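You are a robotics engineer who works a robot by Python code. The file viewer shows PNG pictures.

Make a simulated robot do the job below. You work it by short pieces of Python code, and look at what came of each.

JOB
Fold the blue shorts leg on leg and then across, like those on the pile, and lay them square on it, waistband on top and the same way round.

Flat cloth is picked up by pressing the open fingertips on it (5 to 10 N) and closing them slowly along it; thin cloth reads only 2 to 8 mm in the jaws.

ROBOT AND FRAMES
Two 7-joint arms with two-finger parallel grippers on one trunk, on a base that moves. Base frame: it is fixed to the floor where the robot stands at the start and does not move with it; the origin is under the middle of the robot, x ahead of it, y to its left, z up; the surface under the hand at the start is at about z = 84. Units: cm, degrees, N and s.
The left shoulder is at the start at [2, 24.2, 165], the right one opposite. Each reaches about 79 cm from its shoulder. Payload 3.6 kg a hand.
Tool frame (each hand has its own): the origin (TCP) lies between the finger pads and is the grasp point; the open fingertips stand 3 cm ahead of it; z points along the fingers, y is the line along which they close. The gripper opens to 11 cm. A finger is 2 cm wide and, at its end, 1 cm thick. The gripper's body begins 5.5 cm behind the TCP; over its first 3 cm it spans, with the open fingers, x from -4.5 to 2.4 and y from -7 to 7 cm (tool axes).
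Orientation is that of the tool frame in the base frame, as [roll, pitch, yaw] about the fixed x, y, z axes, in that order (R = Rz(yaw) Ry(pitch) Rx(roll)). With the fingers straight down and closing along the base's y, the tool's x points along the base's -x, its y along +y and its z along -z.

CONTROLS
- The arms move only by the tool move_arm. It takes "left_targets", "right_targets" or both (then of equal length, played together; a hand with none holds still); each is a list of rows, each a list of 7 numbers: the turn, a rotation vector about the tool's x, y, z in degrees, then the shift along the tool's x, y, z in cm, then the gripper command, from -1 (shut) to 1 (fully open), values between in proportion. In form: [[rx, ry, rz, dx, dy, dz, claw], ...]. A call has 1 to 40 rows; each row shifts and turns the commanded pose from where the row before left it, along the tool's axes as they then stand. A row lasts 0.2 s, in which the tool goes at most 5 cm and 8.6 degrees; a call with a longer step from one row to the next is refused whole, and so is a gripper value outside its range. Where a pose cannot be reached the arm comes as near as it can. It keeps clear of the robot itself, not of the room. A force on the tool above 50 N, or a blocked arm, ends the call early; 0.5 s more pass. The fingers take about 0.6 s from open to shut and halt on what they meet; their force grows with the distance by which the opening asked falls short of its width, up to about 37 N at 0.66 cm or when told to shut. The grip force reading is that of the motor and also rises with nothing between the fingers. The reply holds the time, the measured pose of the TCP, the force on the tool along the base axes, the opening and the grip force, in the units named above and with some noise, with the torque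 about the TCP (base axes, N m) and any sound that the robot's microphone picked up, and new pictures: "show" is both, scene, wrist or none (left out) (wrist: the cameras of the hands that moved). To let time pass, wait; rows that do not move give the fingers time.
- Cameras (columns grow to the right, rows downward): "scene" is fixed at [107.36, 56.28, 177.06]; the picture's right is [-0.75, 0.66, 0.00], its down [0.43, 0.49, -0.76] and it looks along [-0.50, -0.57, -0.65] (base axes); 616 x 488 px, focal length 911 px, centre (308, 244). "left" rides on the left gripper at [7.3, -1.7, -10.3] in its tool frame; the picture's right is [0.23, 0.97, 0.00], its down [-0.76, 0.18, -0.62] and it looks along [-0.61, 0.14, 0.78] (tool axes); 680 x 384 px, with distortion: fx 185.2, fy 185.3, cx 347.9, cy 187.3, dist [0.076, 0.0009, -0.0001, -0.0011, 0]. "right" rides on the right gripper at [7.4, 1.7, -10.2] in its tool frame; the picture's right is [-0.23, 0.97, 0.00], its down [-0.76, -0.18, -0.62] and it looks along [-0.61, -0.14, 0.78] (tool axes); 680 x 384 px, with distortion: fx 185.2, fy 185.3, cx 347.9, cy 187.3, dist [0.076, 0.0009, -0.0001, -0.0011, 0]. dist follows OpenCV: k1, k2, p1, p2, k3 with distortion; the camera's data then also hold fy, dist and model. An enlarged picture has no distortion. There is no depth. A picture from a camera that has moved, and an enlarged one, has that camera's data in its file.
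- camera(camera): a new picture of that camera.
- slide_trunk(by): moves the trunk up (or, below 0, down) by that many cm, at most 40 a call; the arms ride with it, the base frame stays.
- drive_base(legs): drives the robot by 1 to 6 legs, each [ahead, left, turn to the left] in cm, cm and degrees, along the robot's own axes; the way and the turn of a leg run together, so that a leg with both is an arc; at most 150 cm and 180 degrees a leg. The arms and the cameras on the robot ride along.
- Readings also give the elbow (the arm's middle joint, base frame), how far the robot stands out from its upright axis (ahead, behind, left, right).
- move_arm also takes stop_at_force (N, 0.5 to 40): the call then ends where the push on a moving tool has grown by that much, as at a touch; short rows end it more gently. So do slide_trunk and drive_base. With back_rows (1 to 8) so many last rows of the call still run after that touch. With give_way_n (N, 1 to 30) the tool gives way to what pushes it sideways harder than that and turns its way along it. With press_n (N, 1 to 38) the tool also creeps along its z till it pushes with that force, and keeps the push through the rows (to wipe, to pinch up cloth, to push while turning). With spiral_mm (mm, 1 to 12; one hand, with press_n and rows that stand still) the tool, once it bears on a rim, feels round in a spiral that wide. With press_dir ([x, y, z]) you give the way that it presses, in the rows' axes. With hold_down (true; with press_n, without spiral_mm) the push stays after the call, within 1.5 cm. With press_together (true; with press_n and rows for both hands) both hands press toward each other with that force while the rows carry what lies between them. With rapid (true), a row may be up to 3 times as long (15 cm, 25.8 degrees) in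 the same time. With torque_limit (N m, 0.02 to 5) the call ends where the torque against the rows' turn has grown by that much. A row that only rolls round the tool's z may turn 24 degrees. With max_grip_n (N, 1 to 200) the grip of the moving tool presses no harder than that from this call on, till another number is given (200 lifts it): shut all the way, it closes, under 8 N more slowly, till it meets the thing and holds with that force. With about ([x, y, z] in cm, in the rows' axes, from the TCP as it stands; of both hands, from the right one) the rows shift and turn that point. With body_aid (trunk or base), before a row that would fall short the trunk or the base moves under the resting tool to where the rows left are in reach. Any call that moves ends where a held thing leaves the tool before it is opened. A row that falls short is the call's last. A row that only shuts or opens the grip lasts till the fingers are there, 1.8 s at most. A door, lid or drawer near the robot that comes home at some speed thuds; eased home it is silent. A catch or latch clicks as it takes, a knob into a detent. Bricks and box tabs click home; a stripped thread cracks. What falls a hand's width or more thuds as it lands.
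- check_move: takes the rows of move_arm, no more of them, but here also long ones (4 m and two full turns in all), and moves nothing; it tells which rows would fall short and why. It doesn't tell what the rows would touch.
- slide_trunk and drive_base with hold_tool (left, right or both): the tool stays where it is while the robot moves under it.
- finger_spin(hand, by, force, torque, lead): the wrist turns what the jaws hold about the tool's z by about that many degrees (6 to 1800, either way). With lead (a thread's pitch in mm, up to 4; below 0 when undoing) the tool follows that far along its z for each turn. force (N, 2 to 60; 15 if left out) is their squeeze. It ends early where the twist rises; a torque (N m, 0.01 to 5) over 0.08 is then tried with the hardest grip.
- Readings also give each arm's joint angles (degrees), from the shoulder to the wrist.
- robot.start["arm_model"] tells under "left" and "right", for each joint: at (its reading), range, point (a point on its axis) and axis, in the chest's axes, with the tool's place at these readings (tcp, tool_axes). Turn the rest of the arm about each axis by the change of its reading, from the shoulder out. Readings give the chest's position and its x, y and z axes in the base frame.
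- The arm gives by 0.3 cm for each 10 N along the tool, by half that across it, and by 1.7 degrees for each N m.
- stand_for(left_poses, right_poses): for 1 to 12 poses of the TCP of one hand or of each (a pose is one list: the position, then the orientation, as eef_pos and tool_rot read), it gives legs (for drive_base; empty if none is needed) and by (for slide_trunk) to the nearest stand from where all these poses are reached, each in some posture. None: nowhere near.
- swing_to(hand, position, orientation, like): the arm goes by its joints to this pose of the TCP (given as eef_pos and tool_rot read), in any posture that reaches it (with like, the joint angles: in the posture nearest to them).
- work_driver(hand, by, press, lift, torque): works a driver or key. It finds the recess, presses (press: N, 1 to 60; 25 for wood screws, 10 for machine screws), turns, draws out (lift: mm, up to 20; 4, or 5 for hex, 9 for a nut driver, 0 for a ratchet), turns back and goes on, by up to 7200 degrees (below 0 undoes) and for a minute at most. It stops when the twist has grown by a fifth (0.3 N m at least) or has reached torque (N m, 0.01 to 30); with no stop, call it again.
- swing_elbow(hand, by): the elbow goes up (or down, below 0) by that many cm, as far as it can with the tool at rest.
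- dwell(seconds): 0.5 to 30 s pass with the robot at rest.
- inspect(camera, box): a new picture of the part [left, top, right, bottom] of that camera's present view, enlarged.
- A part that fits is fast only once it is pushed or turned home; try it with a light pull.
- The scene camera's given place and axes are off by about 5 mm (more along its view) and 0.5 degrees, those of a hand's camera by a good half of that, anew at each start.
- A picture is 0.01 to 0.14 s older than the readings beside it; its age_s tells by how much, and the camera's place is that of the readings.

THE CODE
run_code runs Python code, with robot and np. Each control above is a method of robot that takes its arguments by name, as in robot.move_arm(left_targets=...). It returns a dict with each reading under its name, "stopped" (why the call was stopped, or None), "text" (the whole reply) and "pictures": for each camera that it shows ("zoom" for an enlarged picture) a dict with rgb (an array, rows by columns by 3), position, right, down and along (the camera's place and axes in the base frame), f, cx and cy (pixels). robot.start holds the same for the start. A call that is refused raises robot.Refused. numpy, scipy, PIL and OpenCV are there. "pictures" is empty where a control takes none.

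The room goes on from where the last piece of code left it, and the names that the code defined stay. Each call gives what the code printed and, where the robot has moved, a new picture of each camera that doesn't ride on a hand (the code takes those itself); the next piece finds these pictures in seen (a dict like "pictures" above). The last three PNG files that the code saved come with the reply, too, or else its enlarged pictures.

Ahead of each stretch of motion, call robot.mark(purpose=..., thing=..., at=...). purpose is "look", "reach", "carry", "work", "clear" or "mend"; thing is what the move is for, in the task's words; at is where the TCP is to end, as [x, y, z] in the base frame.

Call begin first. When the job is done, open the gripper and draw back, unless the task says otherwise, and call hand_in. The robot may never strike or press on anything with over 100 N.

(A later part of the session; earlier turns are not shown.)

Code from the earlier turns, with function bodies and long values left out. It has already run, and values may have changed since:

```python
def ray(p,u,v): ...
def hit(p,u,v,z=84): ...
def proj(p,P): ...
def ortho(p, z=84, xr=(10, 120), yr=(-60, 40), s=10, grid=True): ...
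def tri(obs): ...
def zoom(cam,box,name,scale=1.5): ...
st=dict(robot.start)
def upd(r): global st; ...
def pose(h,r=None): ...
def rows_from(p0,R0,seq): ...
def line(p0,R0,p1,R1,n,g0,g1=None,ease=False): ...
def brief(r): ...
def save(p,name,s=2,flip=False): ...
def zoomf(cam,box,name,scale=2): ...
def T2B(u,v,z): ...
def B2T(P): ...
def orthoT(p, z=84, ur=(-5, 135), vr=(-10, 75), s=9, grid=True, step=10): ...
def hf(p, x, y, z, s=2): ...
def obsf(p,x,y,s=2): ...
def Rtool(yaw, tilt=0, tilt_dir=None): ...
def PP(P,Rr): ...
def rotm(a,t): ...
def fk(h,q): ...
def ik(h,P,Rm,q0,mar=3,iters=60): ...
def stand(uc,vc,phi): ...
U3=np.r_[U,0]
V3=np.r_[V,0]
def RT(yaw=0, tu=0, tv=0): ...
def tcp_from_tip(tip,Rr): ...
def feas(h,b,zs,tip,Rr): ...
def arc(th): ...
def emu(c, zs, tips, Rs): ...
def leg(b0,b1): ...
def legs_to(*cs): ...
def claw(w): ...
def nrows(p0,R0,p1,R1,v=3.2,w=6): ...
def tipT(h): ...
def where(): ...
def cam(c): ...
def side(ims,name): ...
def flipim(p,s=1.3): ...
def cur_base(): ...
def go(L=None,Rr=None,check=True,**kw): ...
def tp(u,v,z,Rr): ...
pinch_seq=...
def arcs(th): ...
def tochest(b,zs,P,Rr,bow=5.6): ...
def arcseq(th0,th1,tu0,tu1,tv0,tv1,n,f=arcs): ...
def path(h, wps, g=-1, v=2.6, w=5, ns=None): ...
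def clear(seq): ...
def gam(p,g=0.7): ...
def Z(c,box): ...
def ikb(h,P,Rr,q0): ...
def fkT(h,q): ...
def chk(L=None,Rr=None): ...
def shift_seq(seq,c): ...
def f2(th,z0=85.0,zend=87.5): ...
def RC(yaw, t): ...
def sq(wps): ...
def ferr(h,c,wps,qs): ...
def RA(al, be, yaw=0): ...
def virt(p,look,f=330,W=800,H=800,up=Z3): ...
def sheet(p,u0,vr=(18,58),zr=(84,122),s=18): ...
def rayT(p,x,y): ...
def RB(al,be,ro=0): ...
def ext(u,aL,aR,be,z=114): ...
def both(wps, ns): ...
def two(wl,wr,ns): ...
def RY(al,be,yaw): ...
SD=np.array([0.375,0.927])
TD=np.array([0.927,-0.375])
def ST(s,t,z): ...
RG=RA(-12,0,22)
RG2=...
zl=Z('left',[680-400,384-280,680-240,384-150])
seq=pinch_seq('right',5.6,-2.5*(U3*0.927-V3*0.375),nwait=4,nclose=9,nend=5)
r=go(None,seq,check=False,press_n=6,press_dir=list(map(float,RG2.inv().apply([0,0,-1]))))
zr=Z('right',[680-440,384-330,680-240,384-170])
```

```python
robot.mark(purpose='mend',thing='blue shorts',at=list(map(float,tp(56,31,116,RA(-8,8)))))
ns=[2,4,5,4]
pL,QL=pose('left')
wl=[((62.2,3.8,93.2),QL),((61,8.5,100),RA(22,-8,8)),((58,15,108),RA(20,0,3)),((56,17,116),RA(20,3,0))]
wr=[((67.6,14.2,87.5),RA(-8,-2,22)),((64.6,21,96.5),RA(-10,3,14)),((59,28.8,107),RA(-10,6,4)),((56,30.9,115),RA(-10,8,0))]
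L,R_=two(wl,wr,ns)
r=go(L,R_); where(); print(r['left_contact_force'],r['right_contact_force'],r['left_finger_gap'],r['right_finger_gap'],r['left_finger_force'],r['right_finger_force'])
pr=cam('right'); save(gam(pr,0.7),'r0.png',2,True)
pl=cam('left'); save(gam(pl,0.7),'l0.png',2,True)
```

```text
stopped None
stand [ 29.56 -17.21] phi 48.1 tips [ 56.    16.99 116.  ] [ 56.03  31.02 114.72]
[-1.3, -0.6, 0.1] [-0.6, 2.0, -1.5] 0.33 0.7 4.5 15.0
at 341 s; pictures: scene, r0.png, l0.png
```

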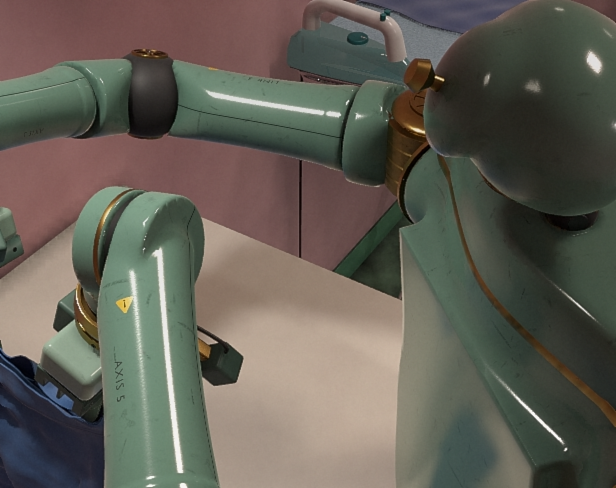

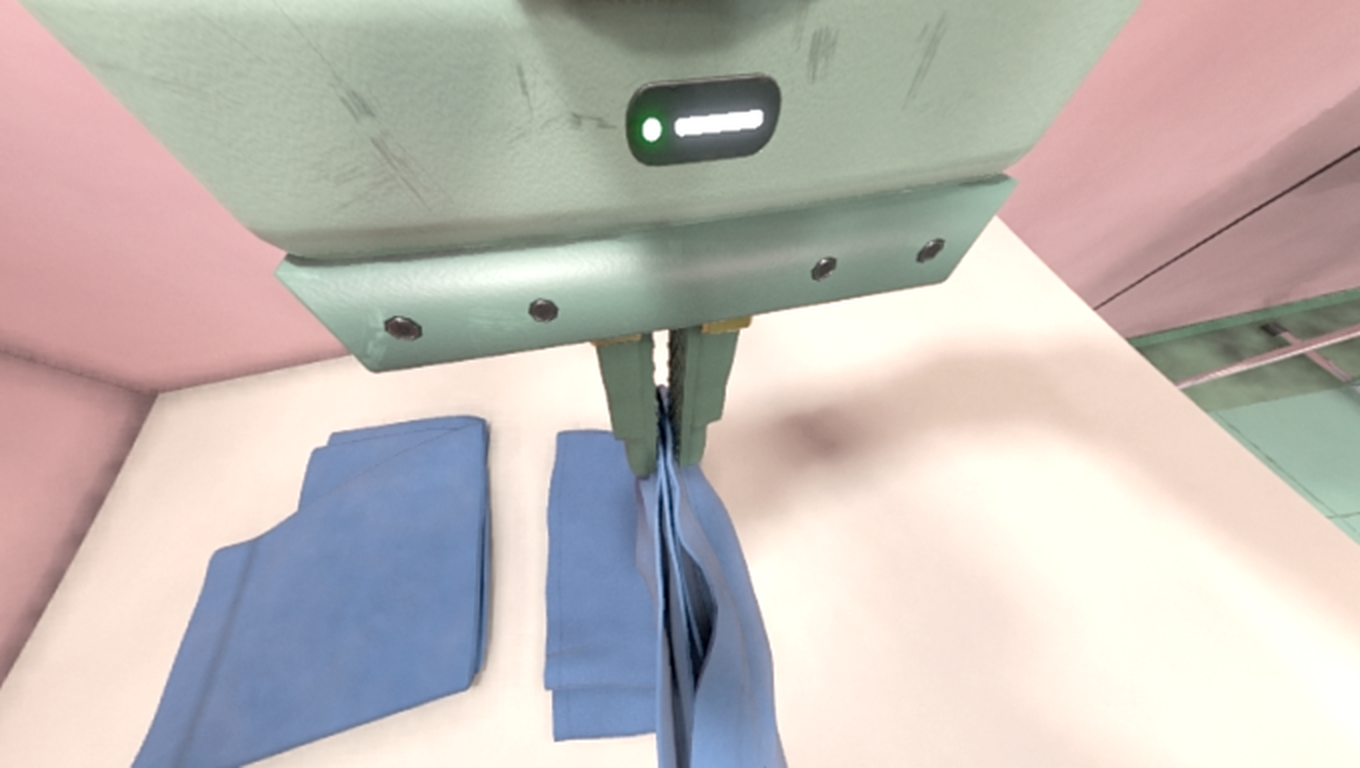

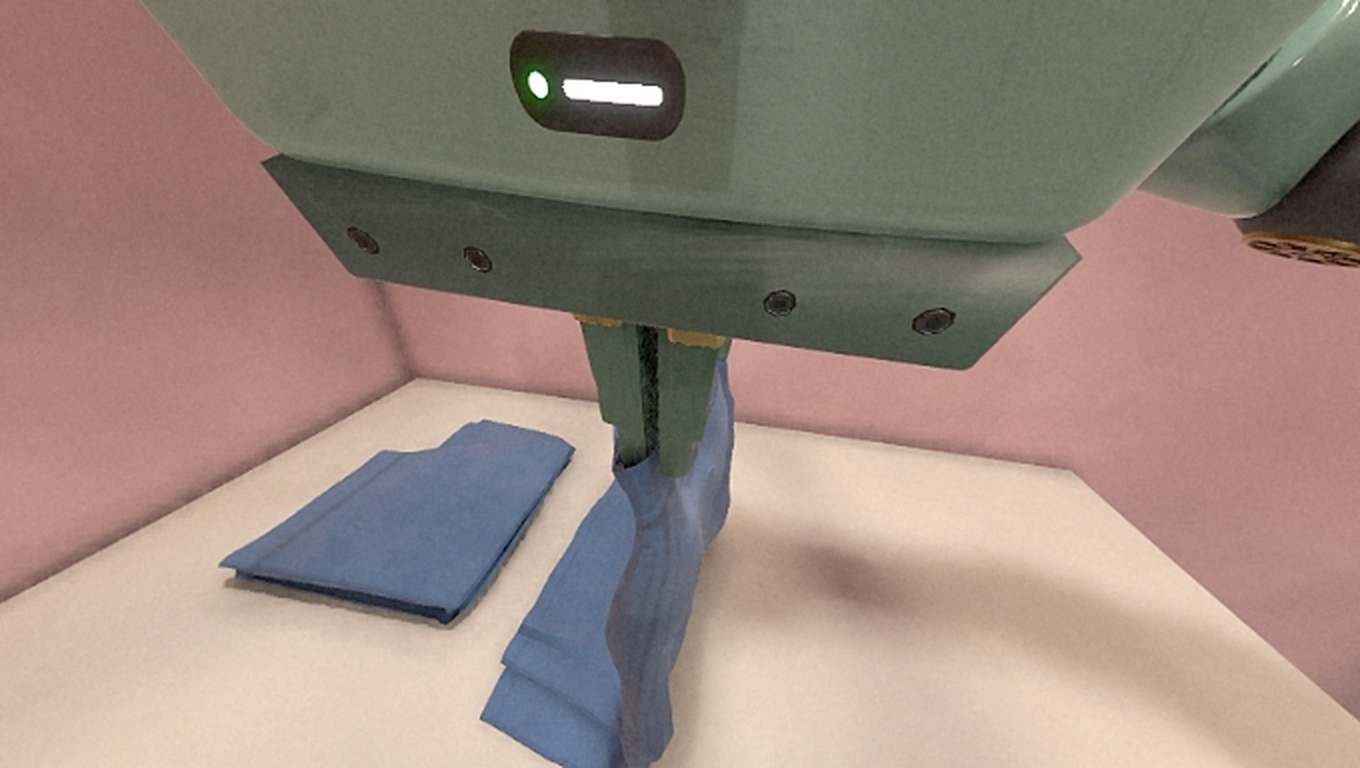

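```python
zr=Z('right',[680-420,0,680-230,384-190]); save(gam(zr,0.7),'z0.png',2,True)
zl=Z('left',[680-400,0,680-200,384-200]); save(gam(zl,0.7),'z1.png',2,True)
a=orthoT(gam(zr,0.8),84.6,(45,82),(10,55),s=20,step=5); b=orthoT(gam(zl,0.8),84.4,(45,82),(10,55),s=20,step=5); side([a,b],'o.png')
```

```text
at 343 s; pictures: z0.png, z1.png, o.png
```

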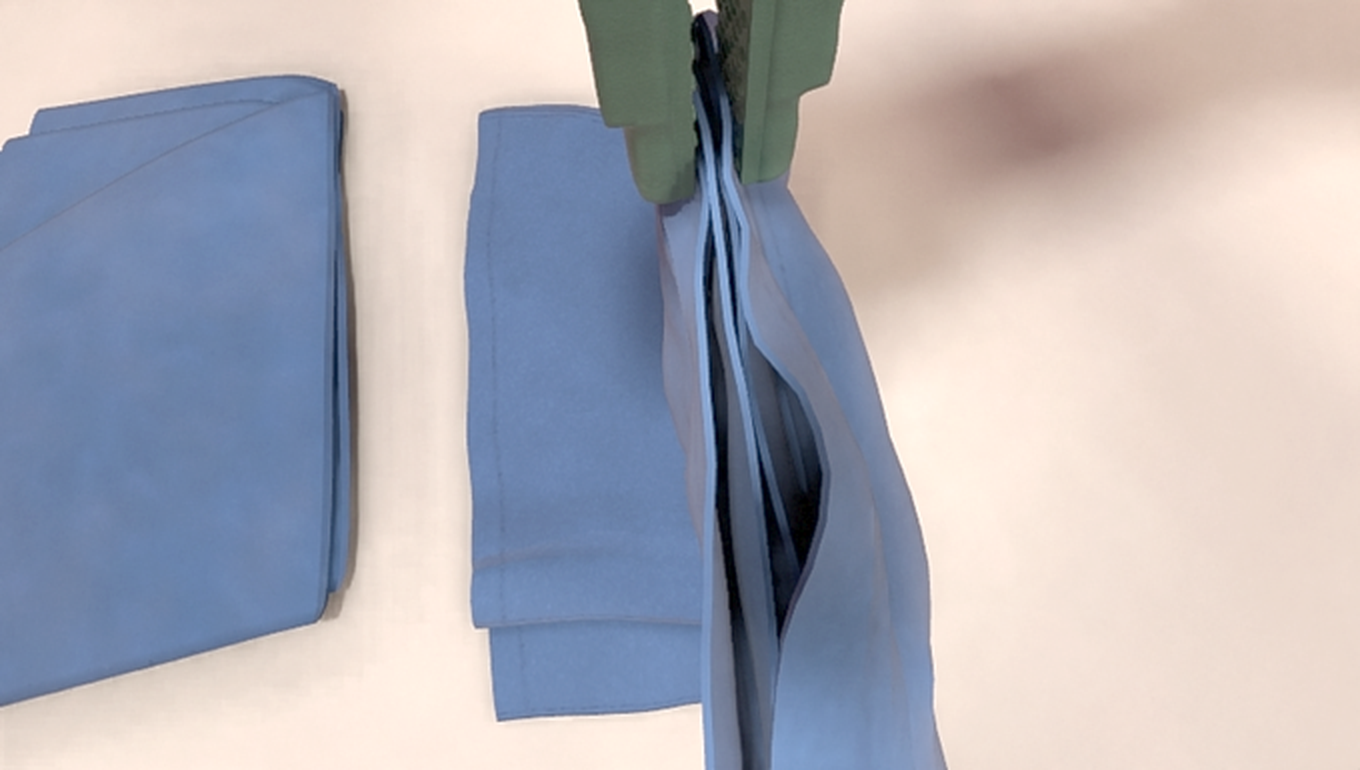

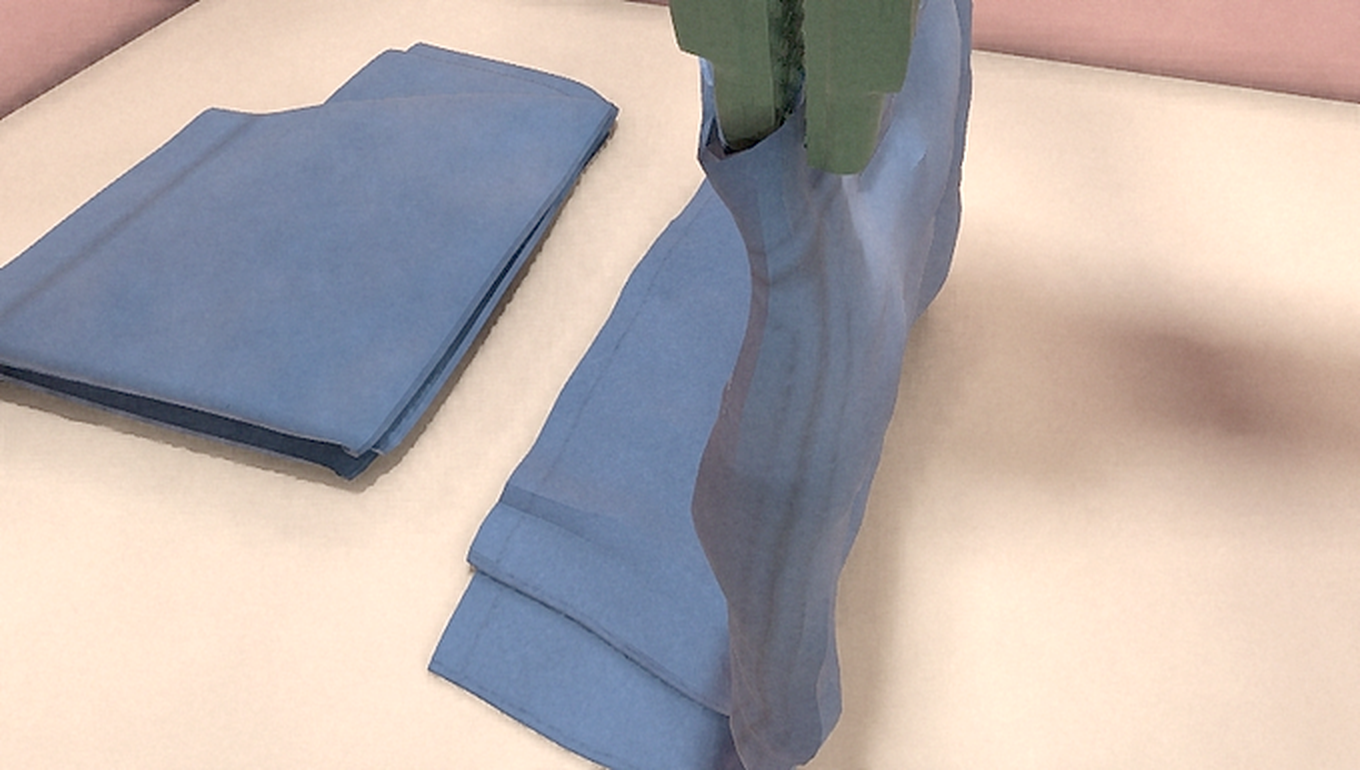

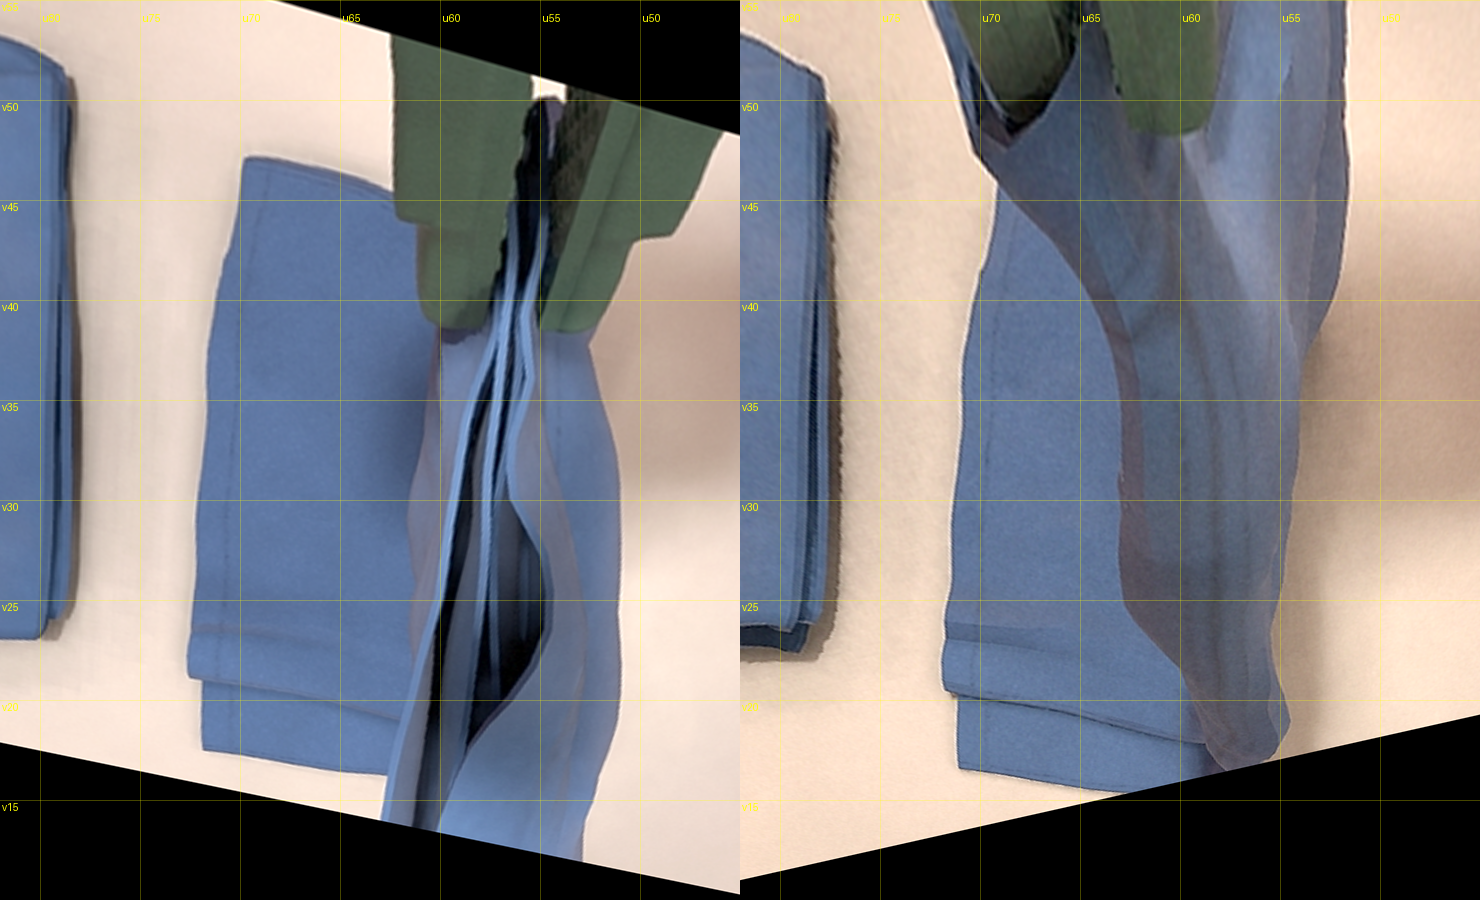

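```python
robot.mark(purpose='work',thing='blue shorts',at=list(map(float,tp(74,17.3,87.2,RA(20,-25)))))
lg=legs_to((37.3,-14.9,65)); print(lg)
r=upd(robot.drive_base(legs=lg,hold_tool='both')); print(r['stopped']); where(); print(r['left_finger_gap'],r['right_finger_gap'],r['left_contact_force'],r['right_contact_force'])
ns=[5,4,4,4]
wl=[((49,16.3,108),RA(22,0)),((57,16.6,105.5),RA(21,-8)),((64,17,101.5),RA(20,-15)),((70,17.2,95.5),RA(20,-22))]
wr=[((47.8,30.3,106.2),RA(-6,0)),((55.5,30.6,103.9),RA(-5,-8)),((62.2,31,100.2),RA(-3,-14)),((67.8,31.1,94.6),RA(0,-18))]
L,R_=two(wl,wr,ns)
r=go(L,R_); where(); print(r['left_finger_gap'],r['right_finger_gap'],r['left_contact_force'],r['right_contact_force'])
pr=cam('right'); save(gam(pr,0.7),'r0.png',2,True)
pl=cam('left'); save(gam(pl,0.7),'l0.png',2,True)
```

```text
[[7.761477916322799, 2.346827656836848, 16.91704328966891]]
None
stand [ 37.3  -14.88] phi 65.0 tips [ 55.99  16.95 115.98] [ 56.03  30.99 114.67]
0.33 0.7 [-1.3, -1.0, -0.5] [-0.6, 1.9, -1.4]
stopped None
stand [ 37.32 -14.89] phi 65.0 tips [70.   17.2  95.43] [67.84 30.94 94.58]
0.33 0.7 [-1.3, -1.4, -1.1] [-0.9, 2.8, -0.6]
at 351 s; pictures: scene, r0.png, l0.png
```

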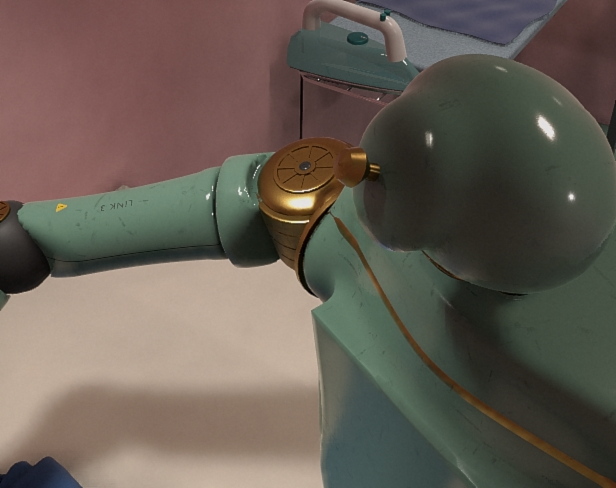

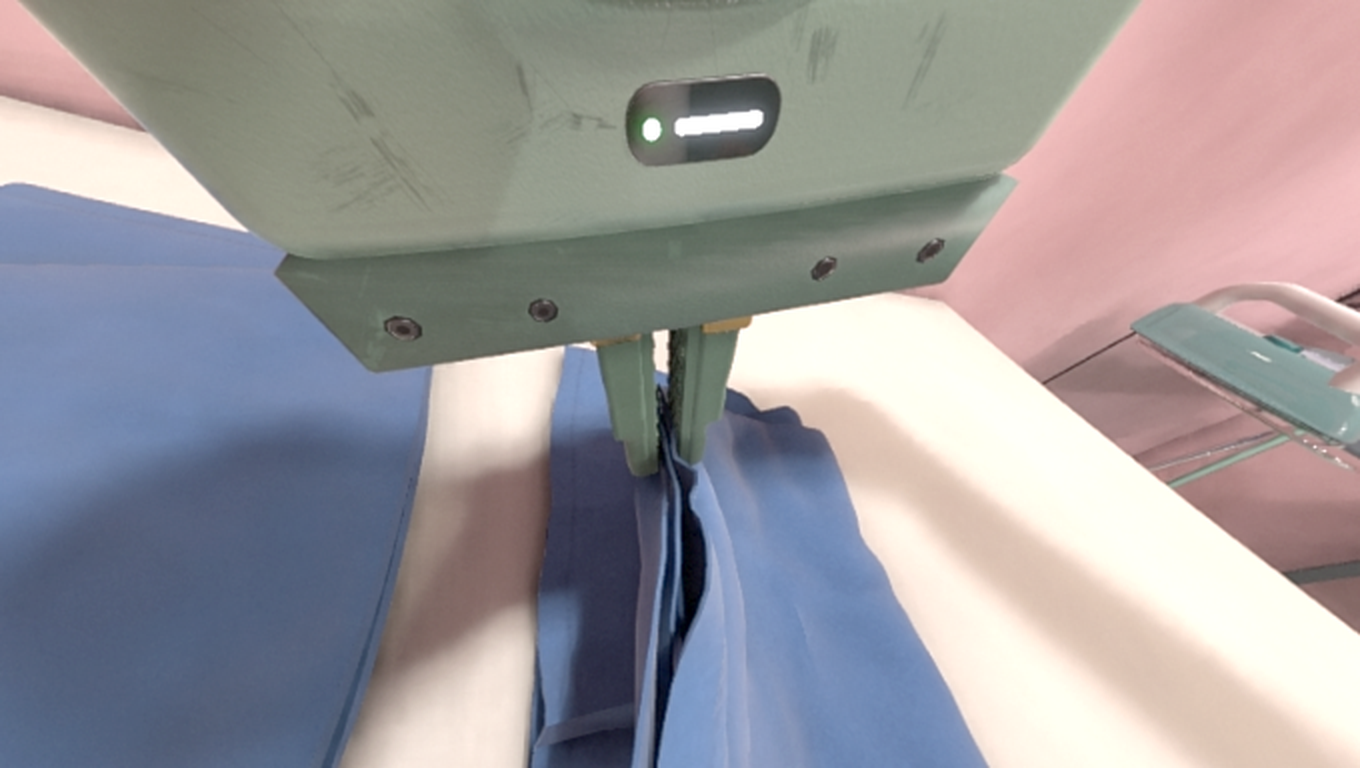

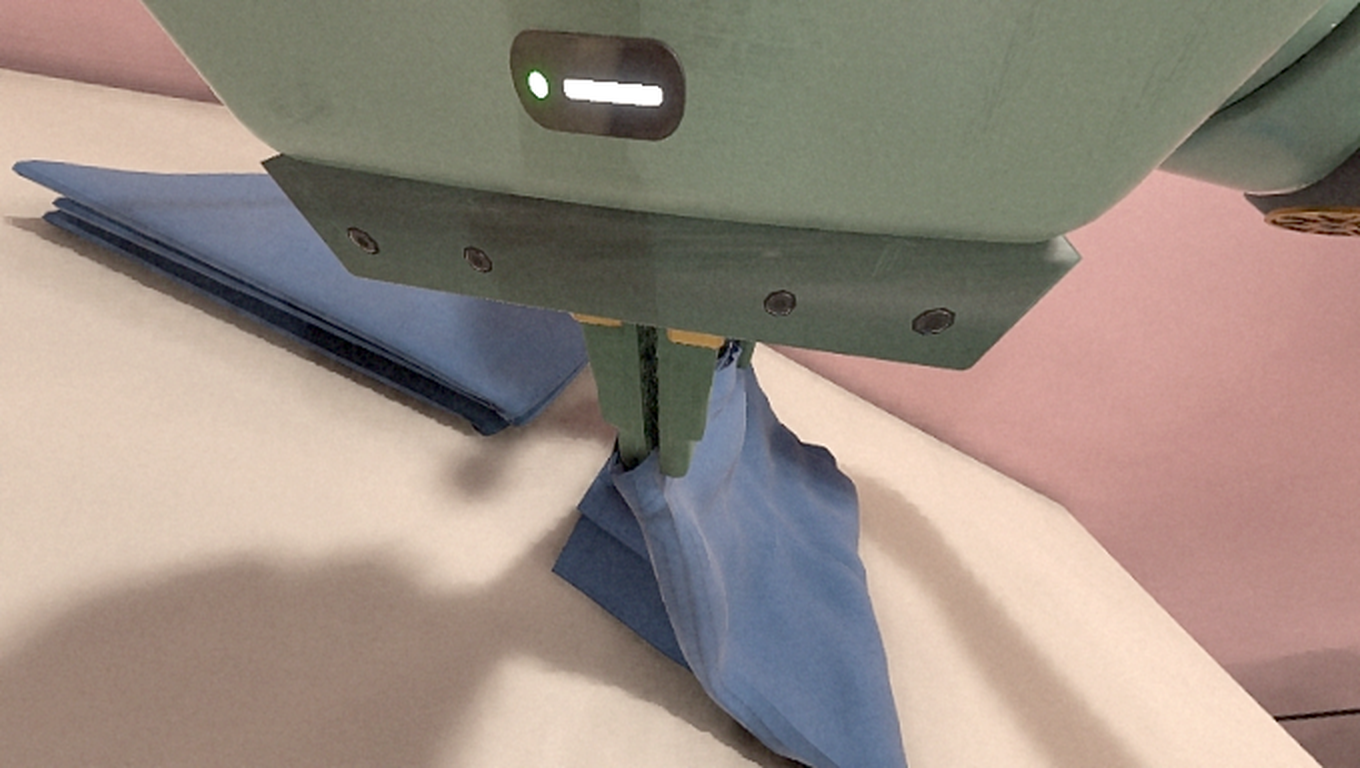

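```python
a=orthoT(gam(pr,0.7),85,(42,82),(8,52),s=18,step=5); b=orthoT(gam(pl,0.7),85,(42,82),(8,52),s=18,step=5); side([a,b],'o.png')
zs=Z('scene',[0,400,140,488]); print([np.round(B2T(hit(seen['scene'],x,y,85.3)),1) for x,y in ((48,458),(82,487),(30,463),(18,462))])
```

```text
[array([48.6, 37.8, 85.3]), array([49.5, 31.4, 85.3]), array([50.3, 39.1, 85.3]), array([51. , 40.4, 85.3])]
at 351 s; pictures: o.png
```

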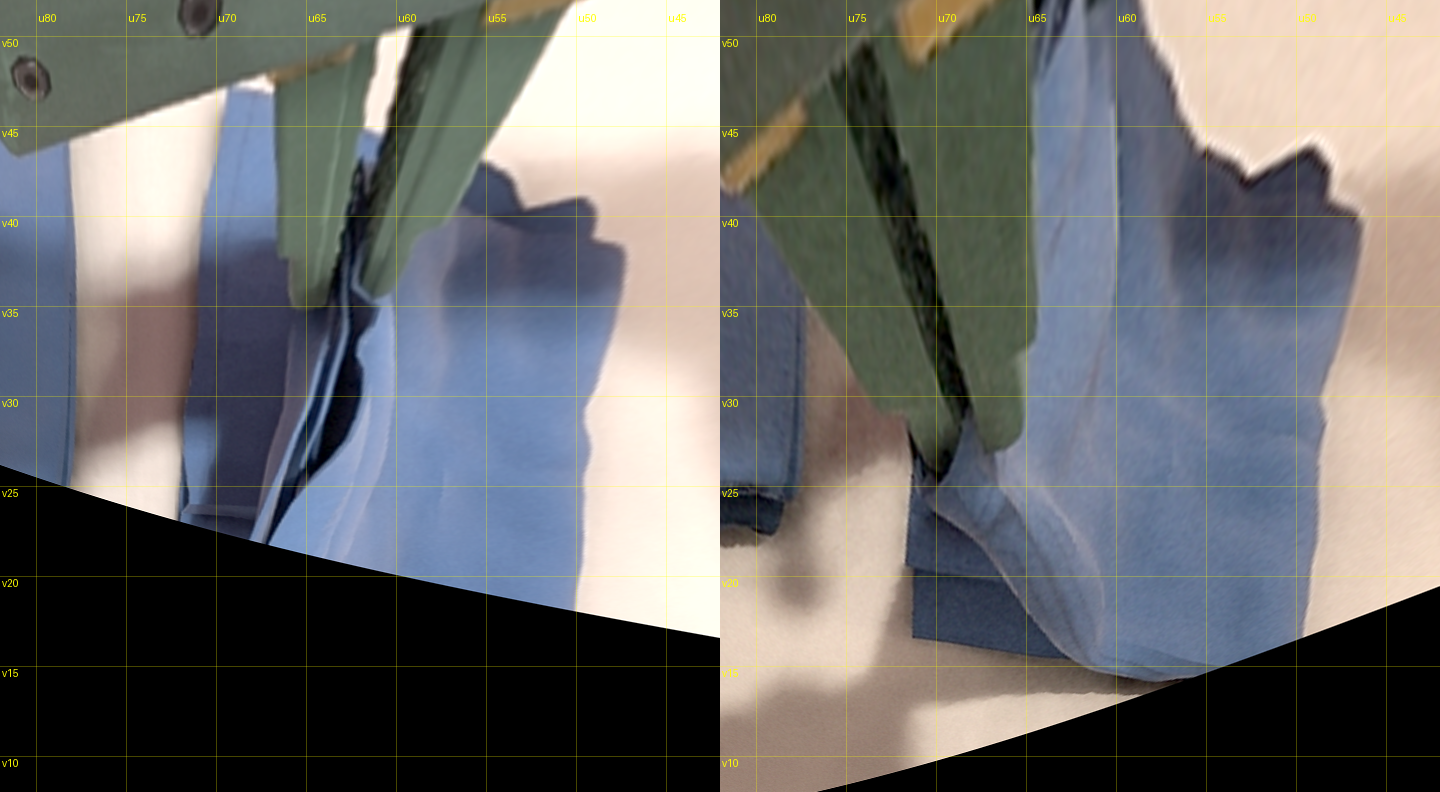

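```python
ns=[3,2]
wl=[((73.0,17.0,90),RA(20,-27)),((73.7,17.0,86.8),RA(20,-30))]
wr=[((70.4,30.8,89.6),RA(2,-20)),((71.0,30.8,86.6),RA(3,-22))]
L,R_=two(wl,wr,ns); print(clear(L),clear(R_))
r=go(L,R_); where(); print(r['left_finger_gap'],r['right_finger_gap'],r['left_contact_force'],r['right_contact_force'])
def backoff(h,dist,w,up=0.3,sh=(0,0,0),ns=(3,3)):
    p,Q=pose(h); t0=np.array(tipT(h))+sh; d=Q.apply([0,0,1.]); dT=np.array([d@U3,d@V3,d[2]])
    return [(tuple(t0+[0,0,up]),Q,claw(w)),(tuple(t0-dT*dist+[0,0,up]),Q,claw(w+0.3))]
robot.mark(purpose='clear',thing='blue shorts',at=list(map(float,tp(54,17,94,RA(28,5)))))
ns=[3,3,7]
L=path('left',backoff('left',5,2.4,0.4,(0.5,0,0))+[((56,17,96),RA(28,3),claw(5))],g=-1,ns=ns)
R_=path('right',backoff('right',6.5,2.8,0.4,(0.5,0,0))+[((58,33,103),RA(-8,3),1)],g=-1,ns=ns)
r=go(L,R_); where()
pr=cam('right'); pl=cam('left'); save(gam(pl,0.7),'l0.png',2,True)
zr=Z('right',[680-520,384-384,680-200,384-170]); save(gam(zr,0.8),'z0.png',2,True)
a=orthoT(gam(zr,0.8),85.2,(42,82),(10,50),s=26,step=5); a.save('o.png')
```

```text
89.5 91.7
stopped None
stand [ 37.31 -14.91] phi 65.0 tips [73.54 16.95 86.89] [71.11 30.75 86.74]
0.33 0.7 [-0.4, -1.8, -0.3] [0.0, 3.7, 0.6]
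stopped None
stand [ 37.32 -14.89] phi 65.0 tips [56.19 17.05 95.98] [ 57.91  33.17 102.93]
at 355 s; pictures: scene, l0.png, z0.png, o.png
```

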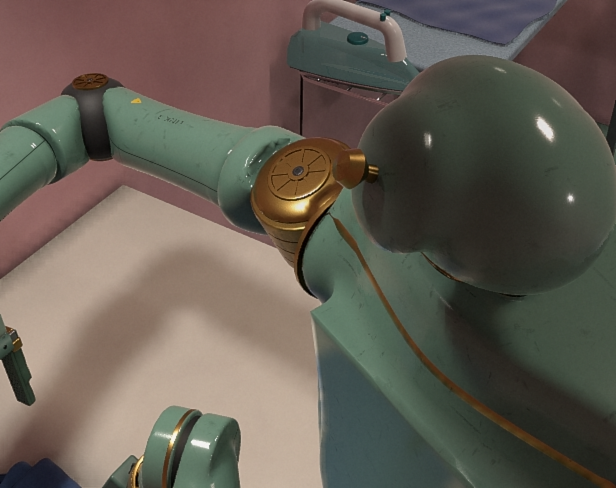

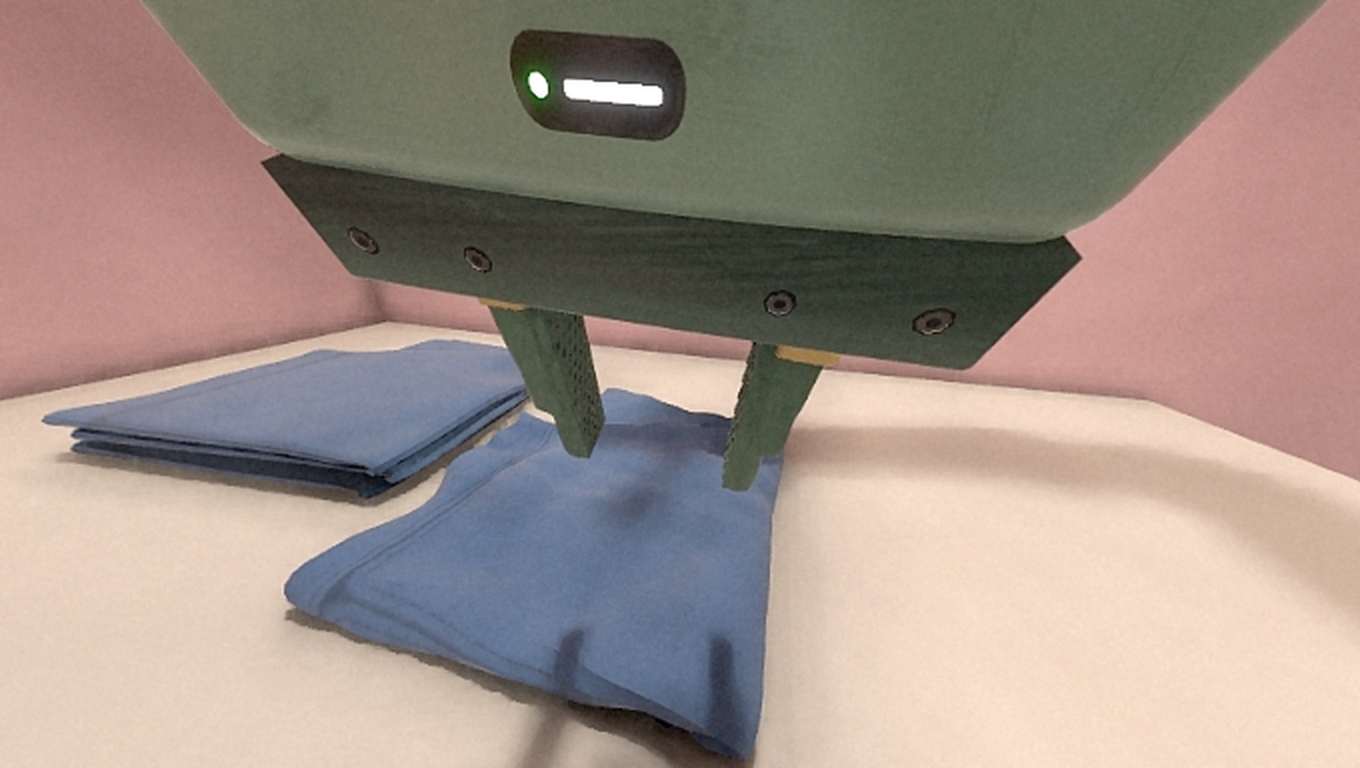

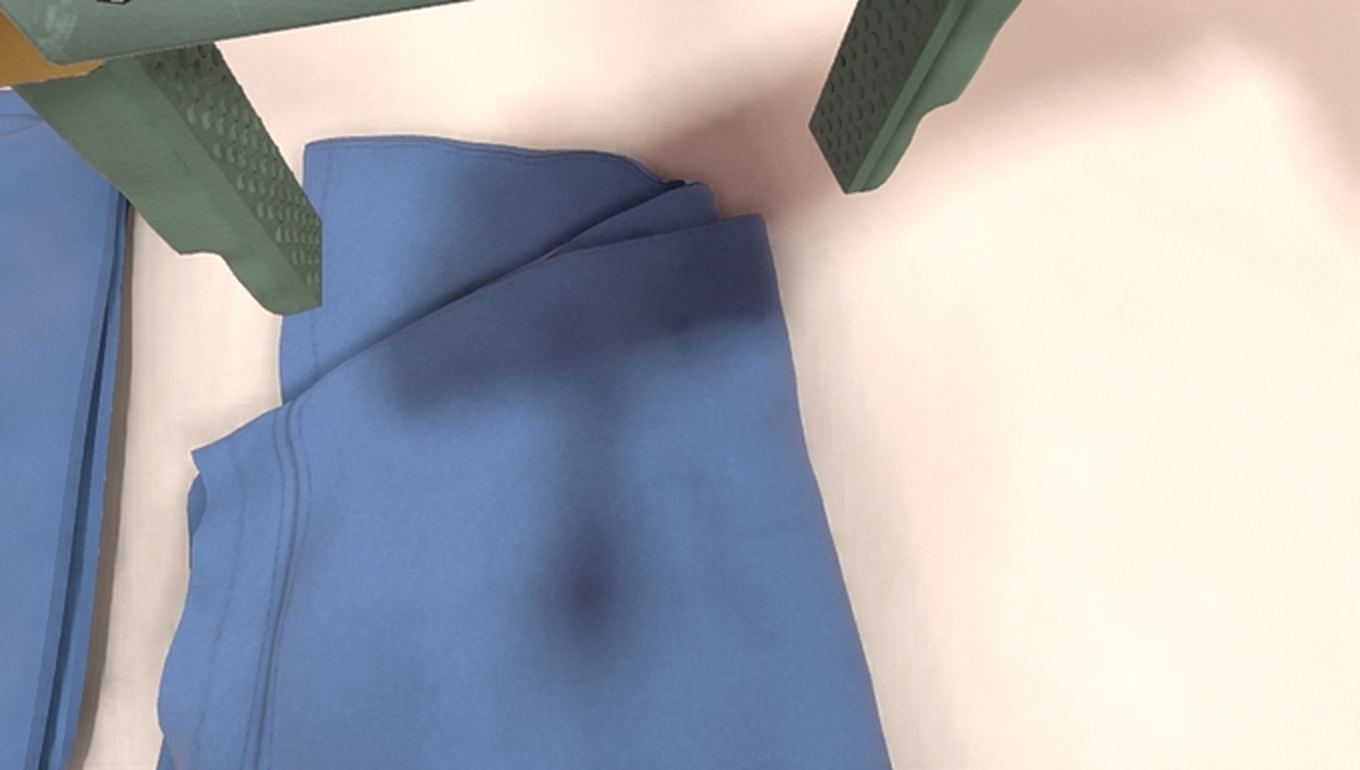

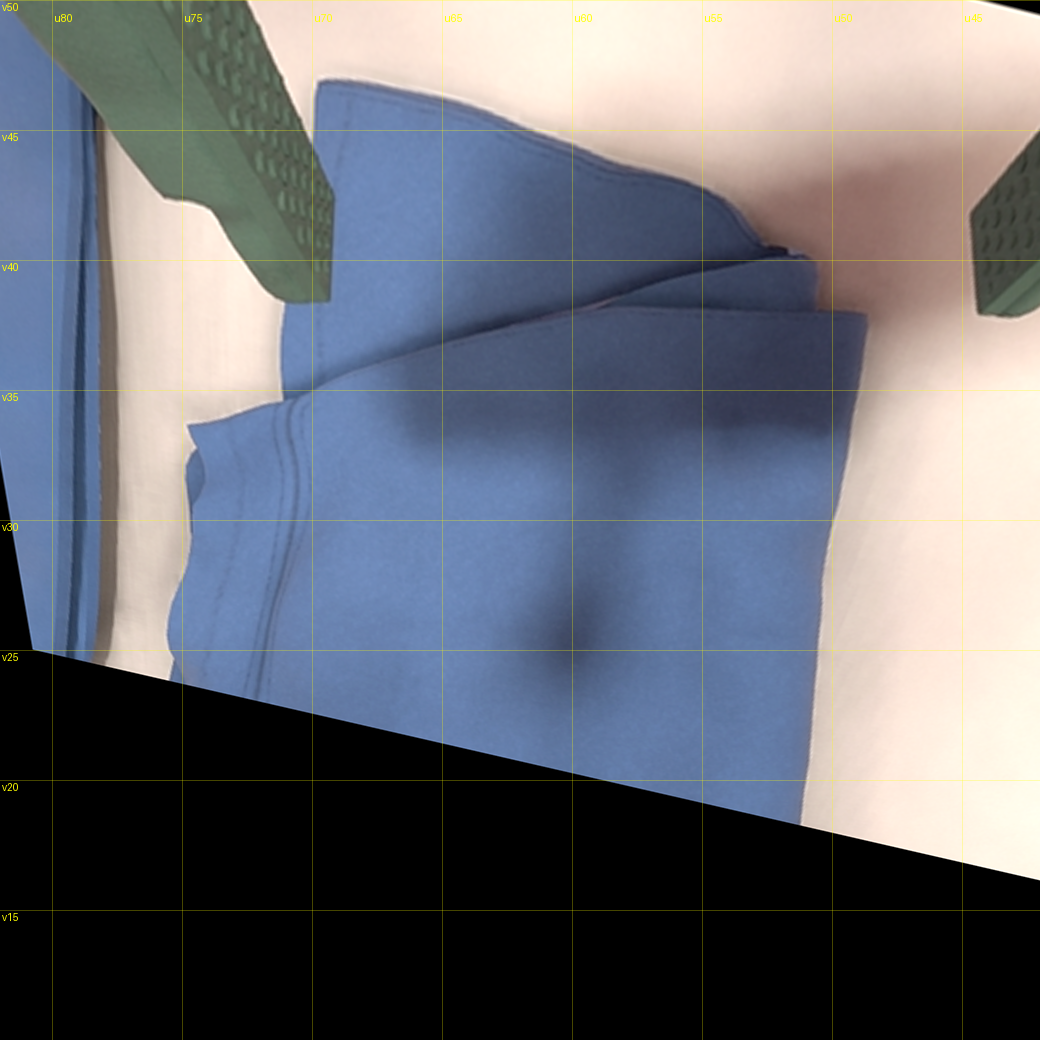

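```python
where()
pl=cam('left'); pr=cam('right'); ps=cam('scene')
save(pl,'l.png',2); save(pr,'r.png',2); save(ps,'s.png',2)
```

```text
stand [ 37.32 -14.89] phi 65.0 tips [56.19 17.05 95.98] [ 57.91  33.17 102.93]
at 355 s; pictures: l.png, r.png, s.png
```

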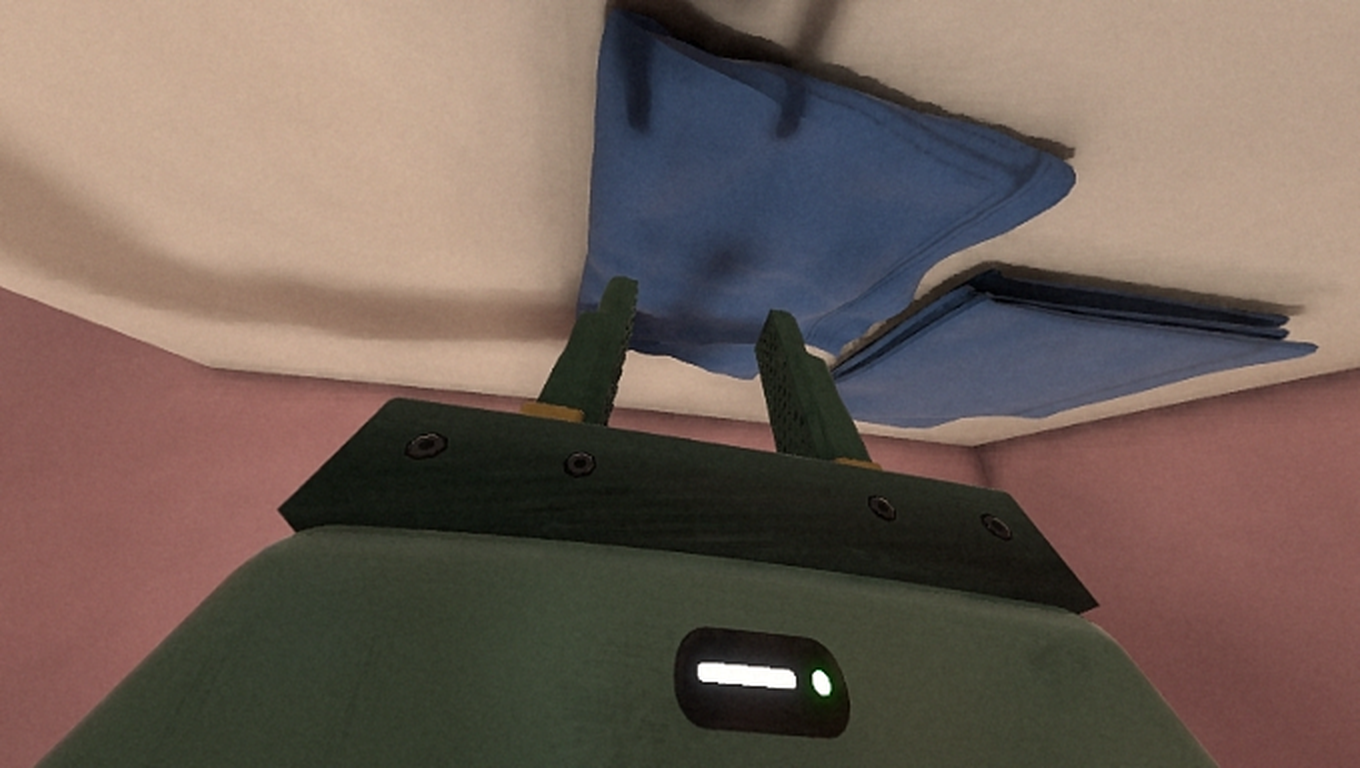

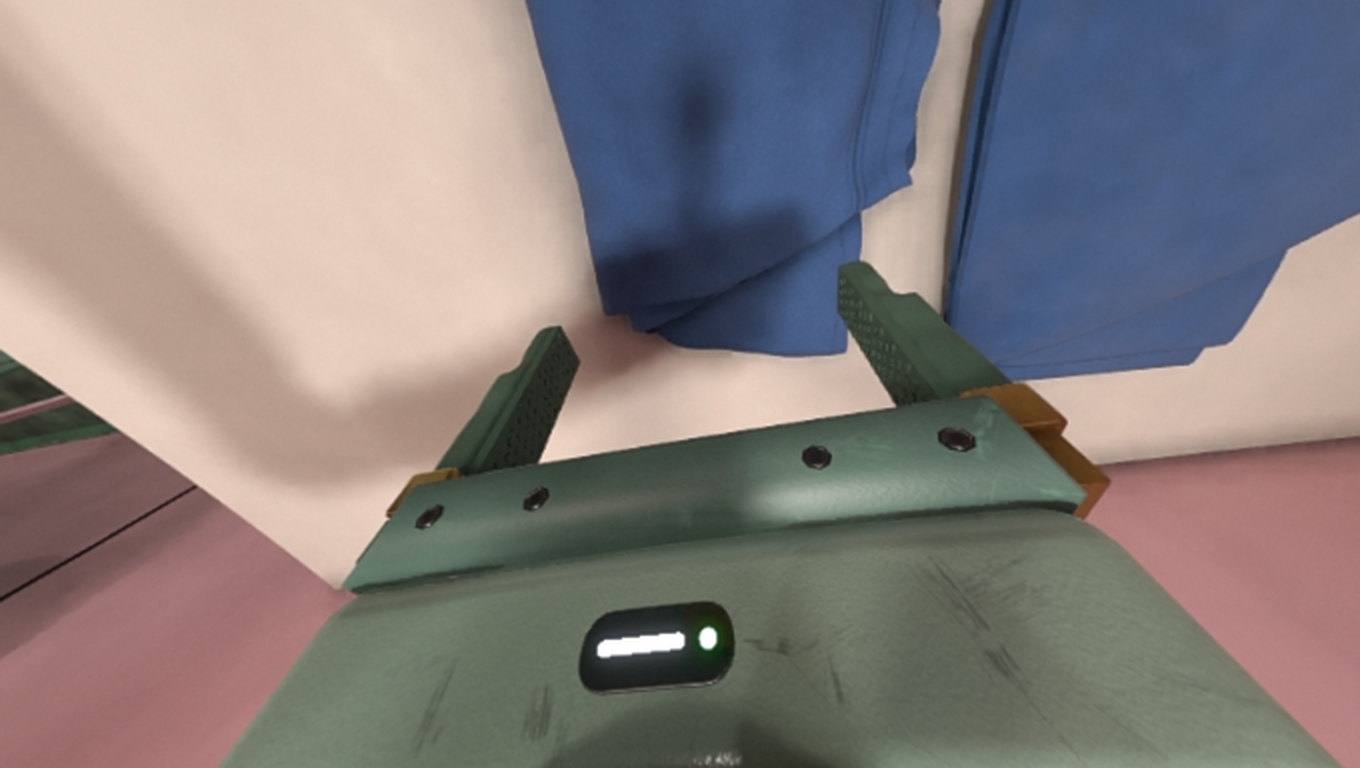

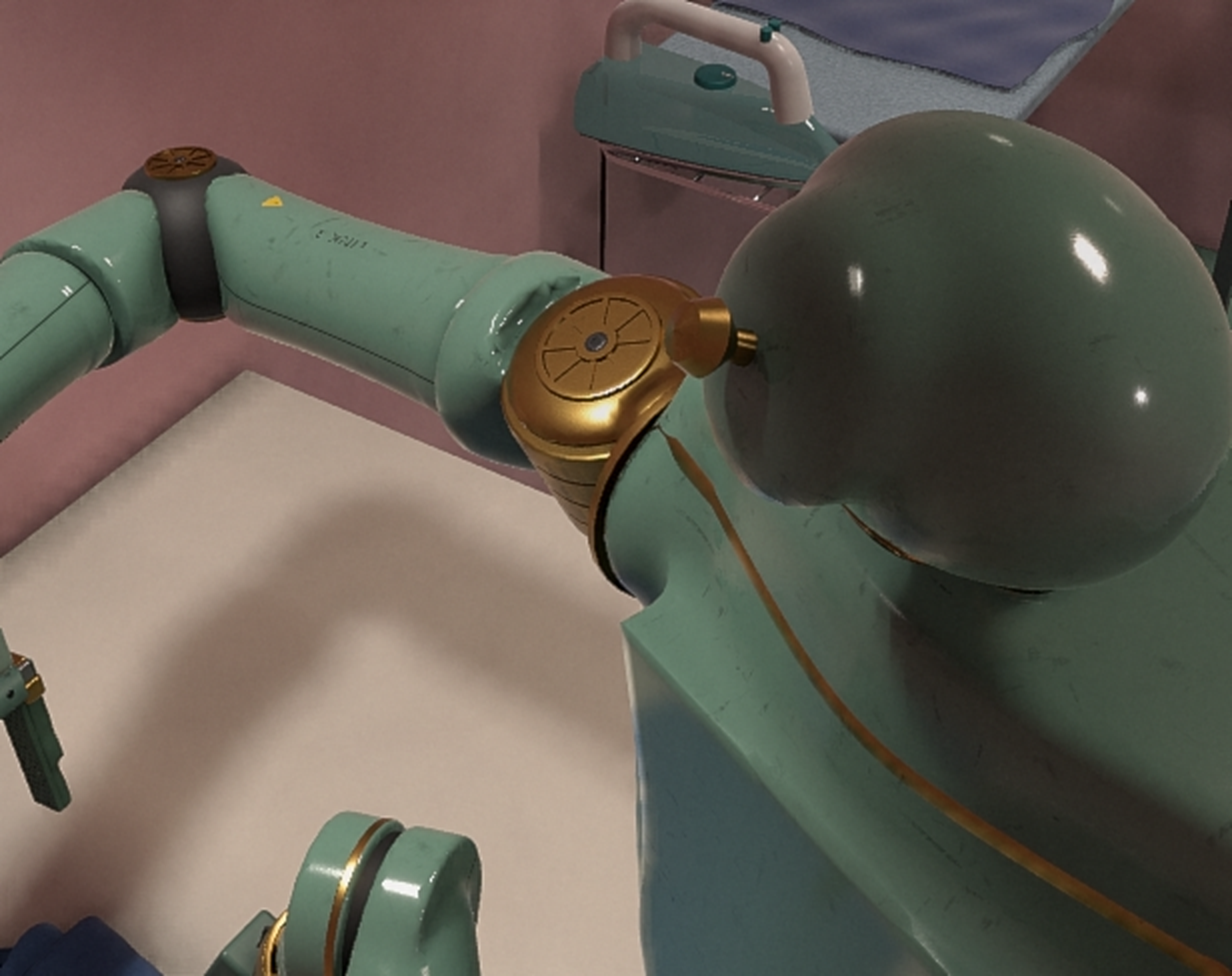

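```python
a=orthoT(pl,84.6,(42,112),(5,58),s=12,step=5); a.save('a.png')
b=orthoT(pr,85.0,(42,112),(5,58),s=12,step=5); b.save('b.png')
c=orthoT(pr,87.9,(70,112),(15,58),s=14,step=5); c.save('c.png')
print(B2T(hit(pl,610/2,10/2,84.4)), B2T(hit(pl,600/2,100/2,84.4)), B2T(hit(pl,590/2,230/2,84.4)))
print(B2T(hit(pr,604/2,313/2,85.0)), B2T(hit(pr,635/2,328/2,84.6)))
print(st.keys())
```

```text
[51.33 13.9  84.4 ] [50.77 17.33 84.4 ] [49.73 26.13 84.4 ]
[48.61 37.79 85.  ] [50.76 39.97 84.6 ]
dict_keys(['stopped', 'text', 'time', 'left_eef_pos', 'left_tool_rot', 'left_contact_force', 'left_moment', 'left_finger_gap', 'left_finger_force', 'left_joint angles', 'left_elbow', 'right_eef_pos', 'right_tool_rot', 'right_contact_force', 'right_moment', 'right_finger_gap', 'right_finger_force', 'right_joint angles', 'right_elbow', "left joints allow a turn about the tool's z of", "right joints allow a turn about the tool's z of", 'trunk travel left (down, up)', 'robot x, y, heading', 'stands out', 'chest position', 'chest axes', 'pictures'])
at 355 s; pictures: a.png, b.png, c.png
```

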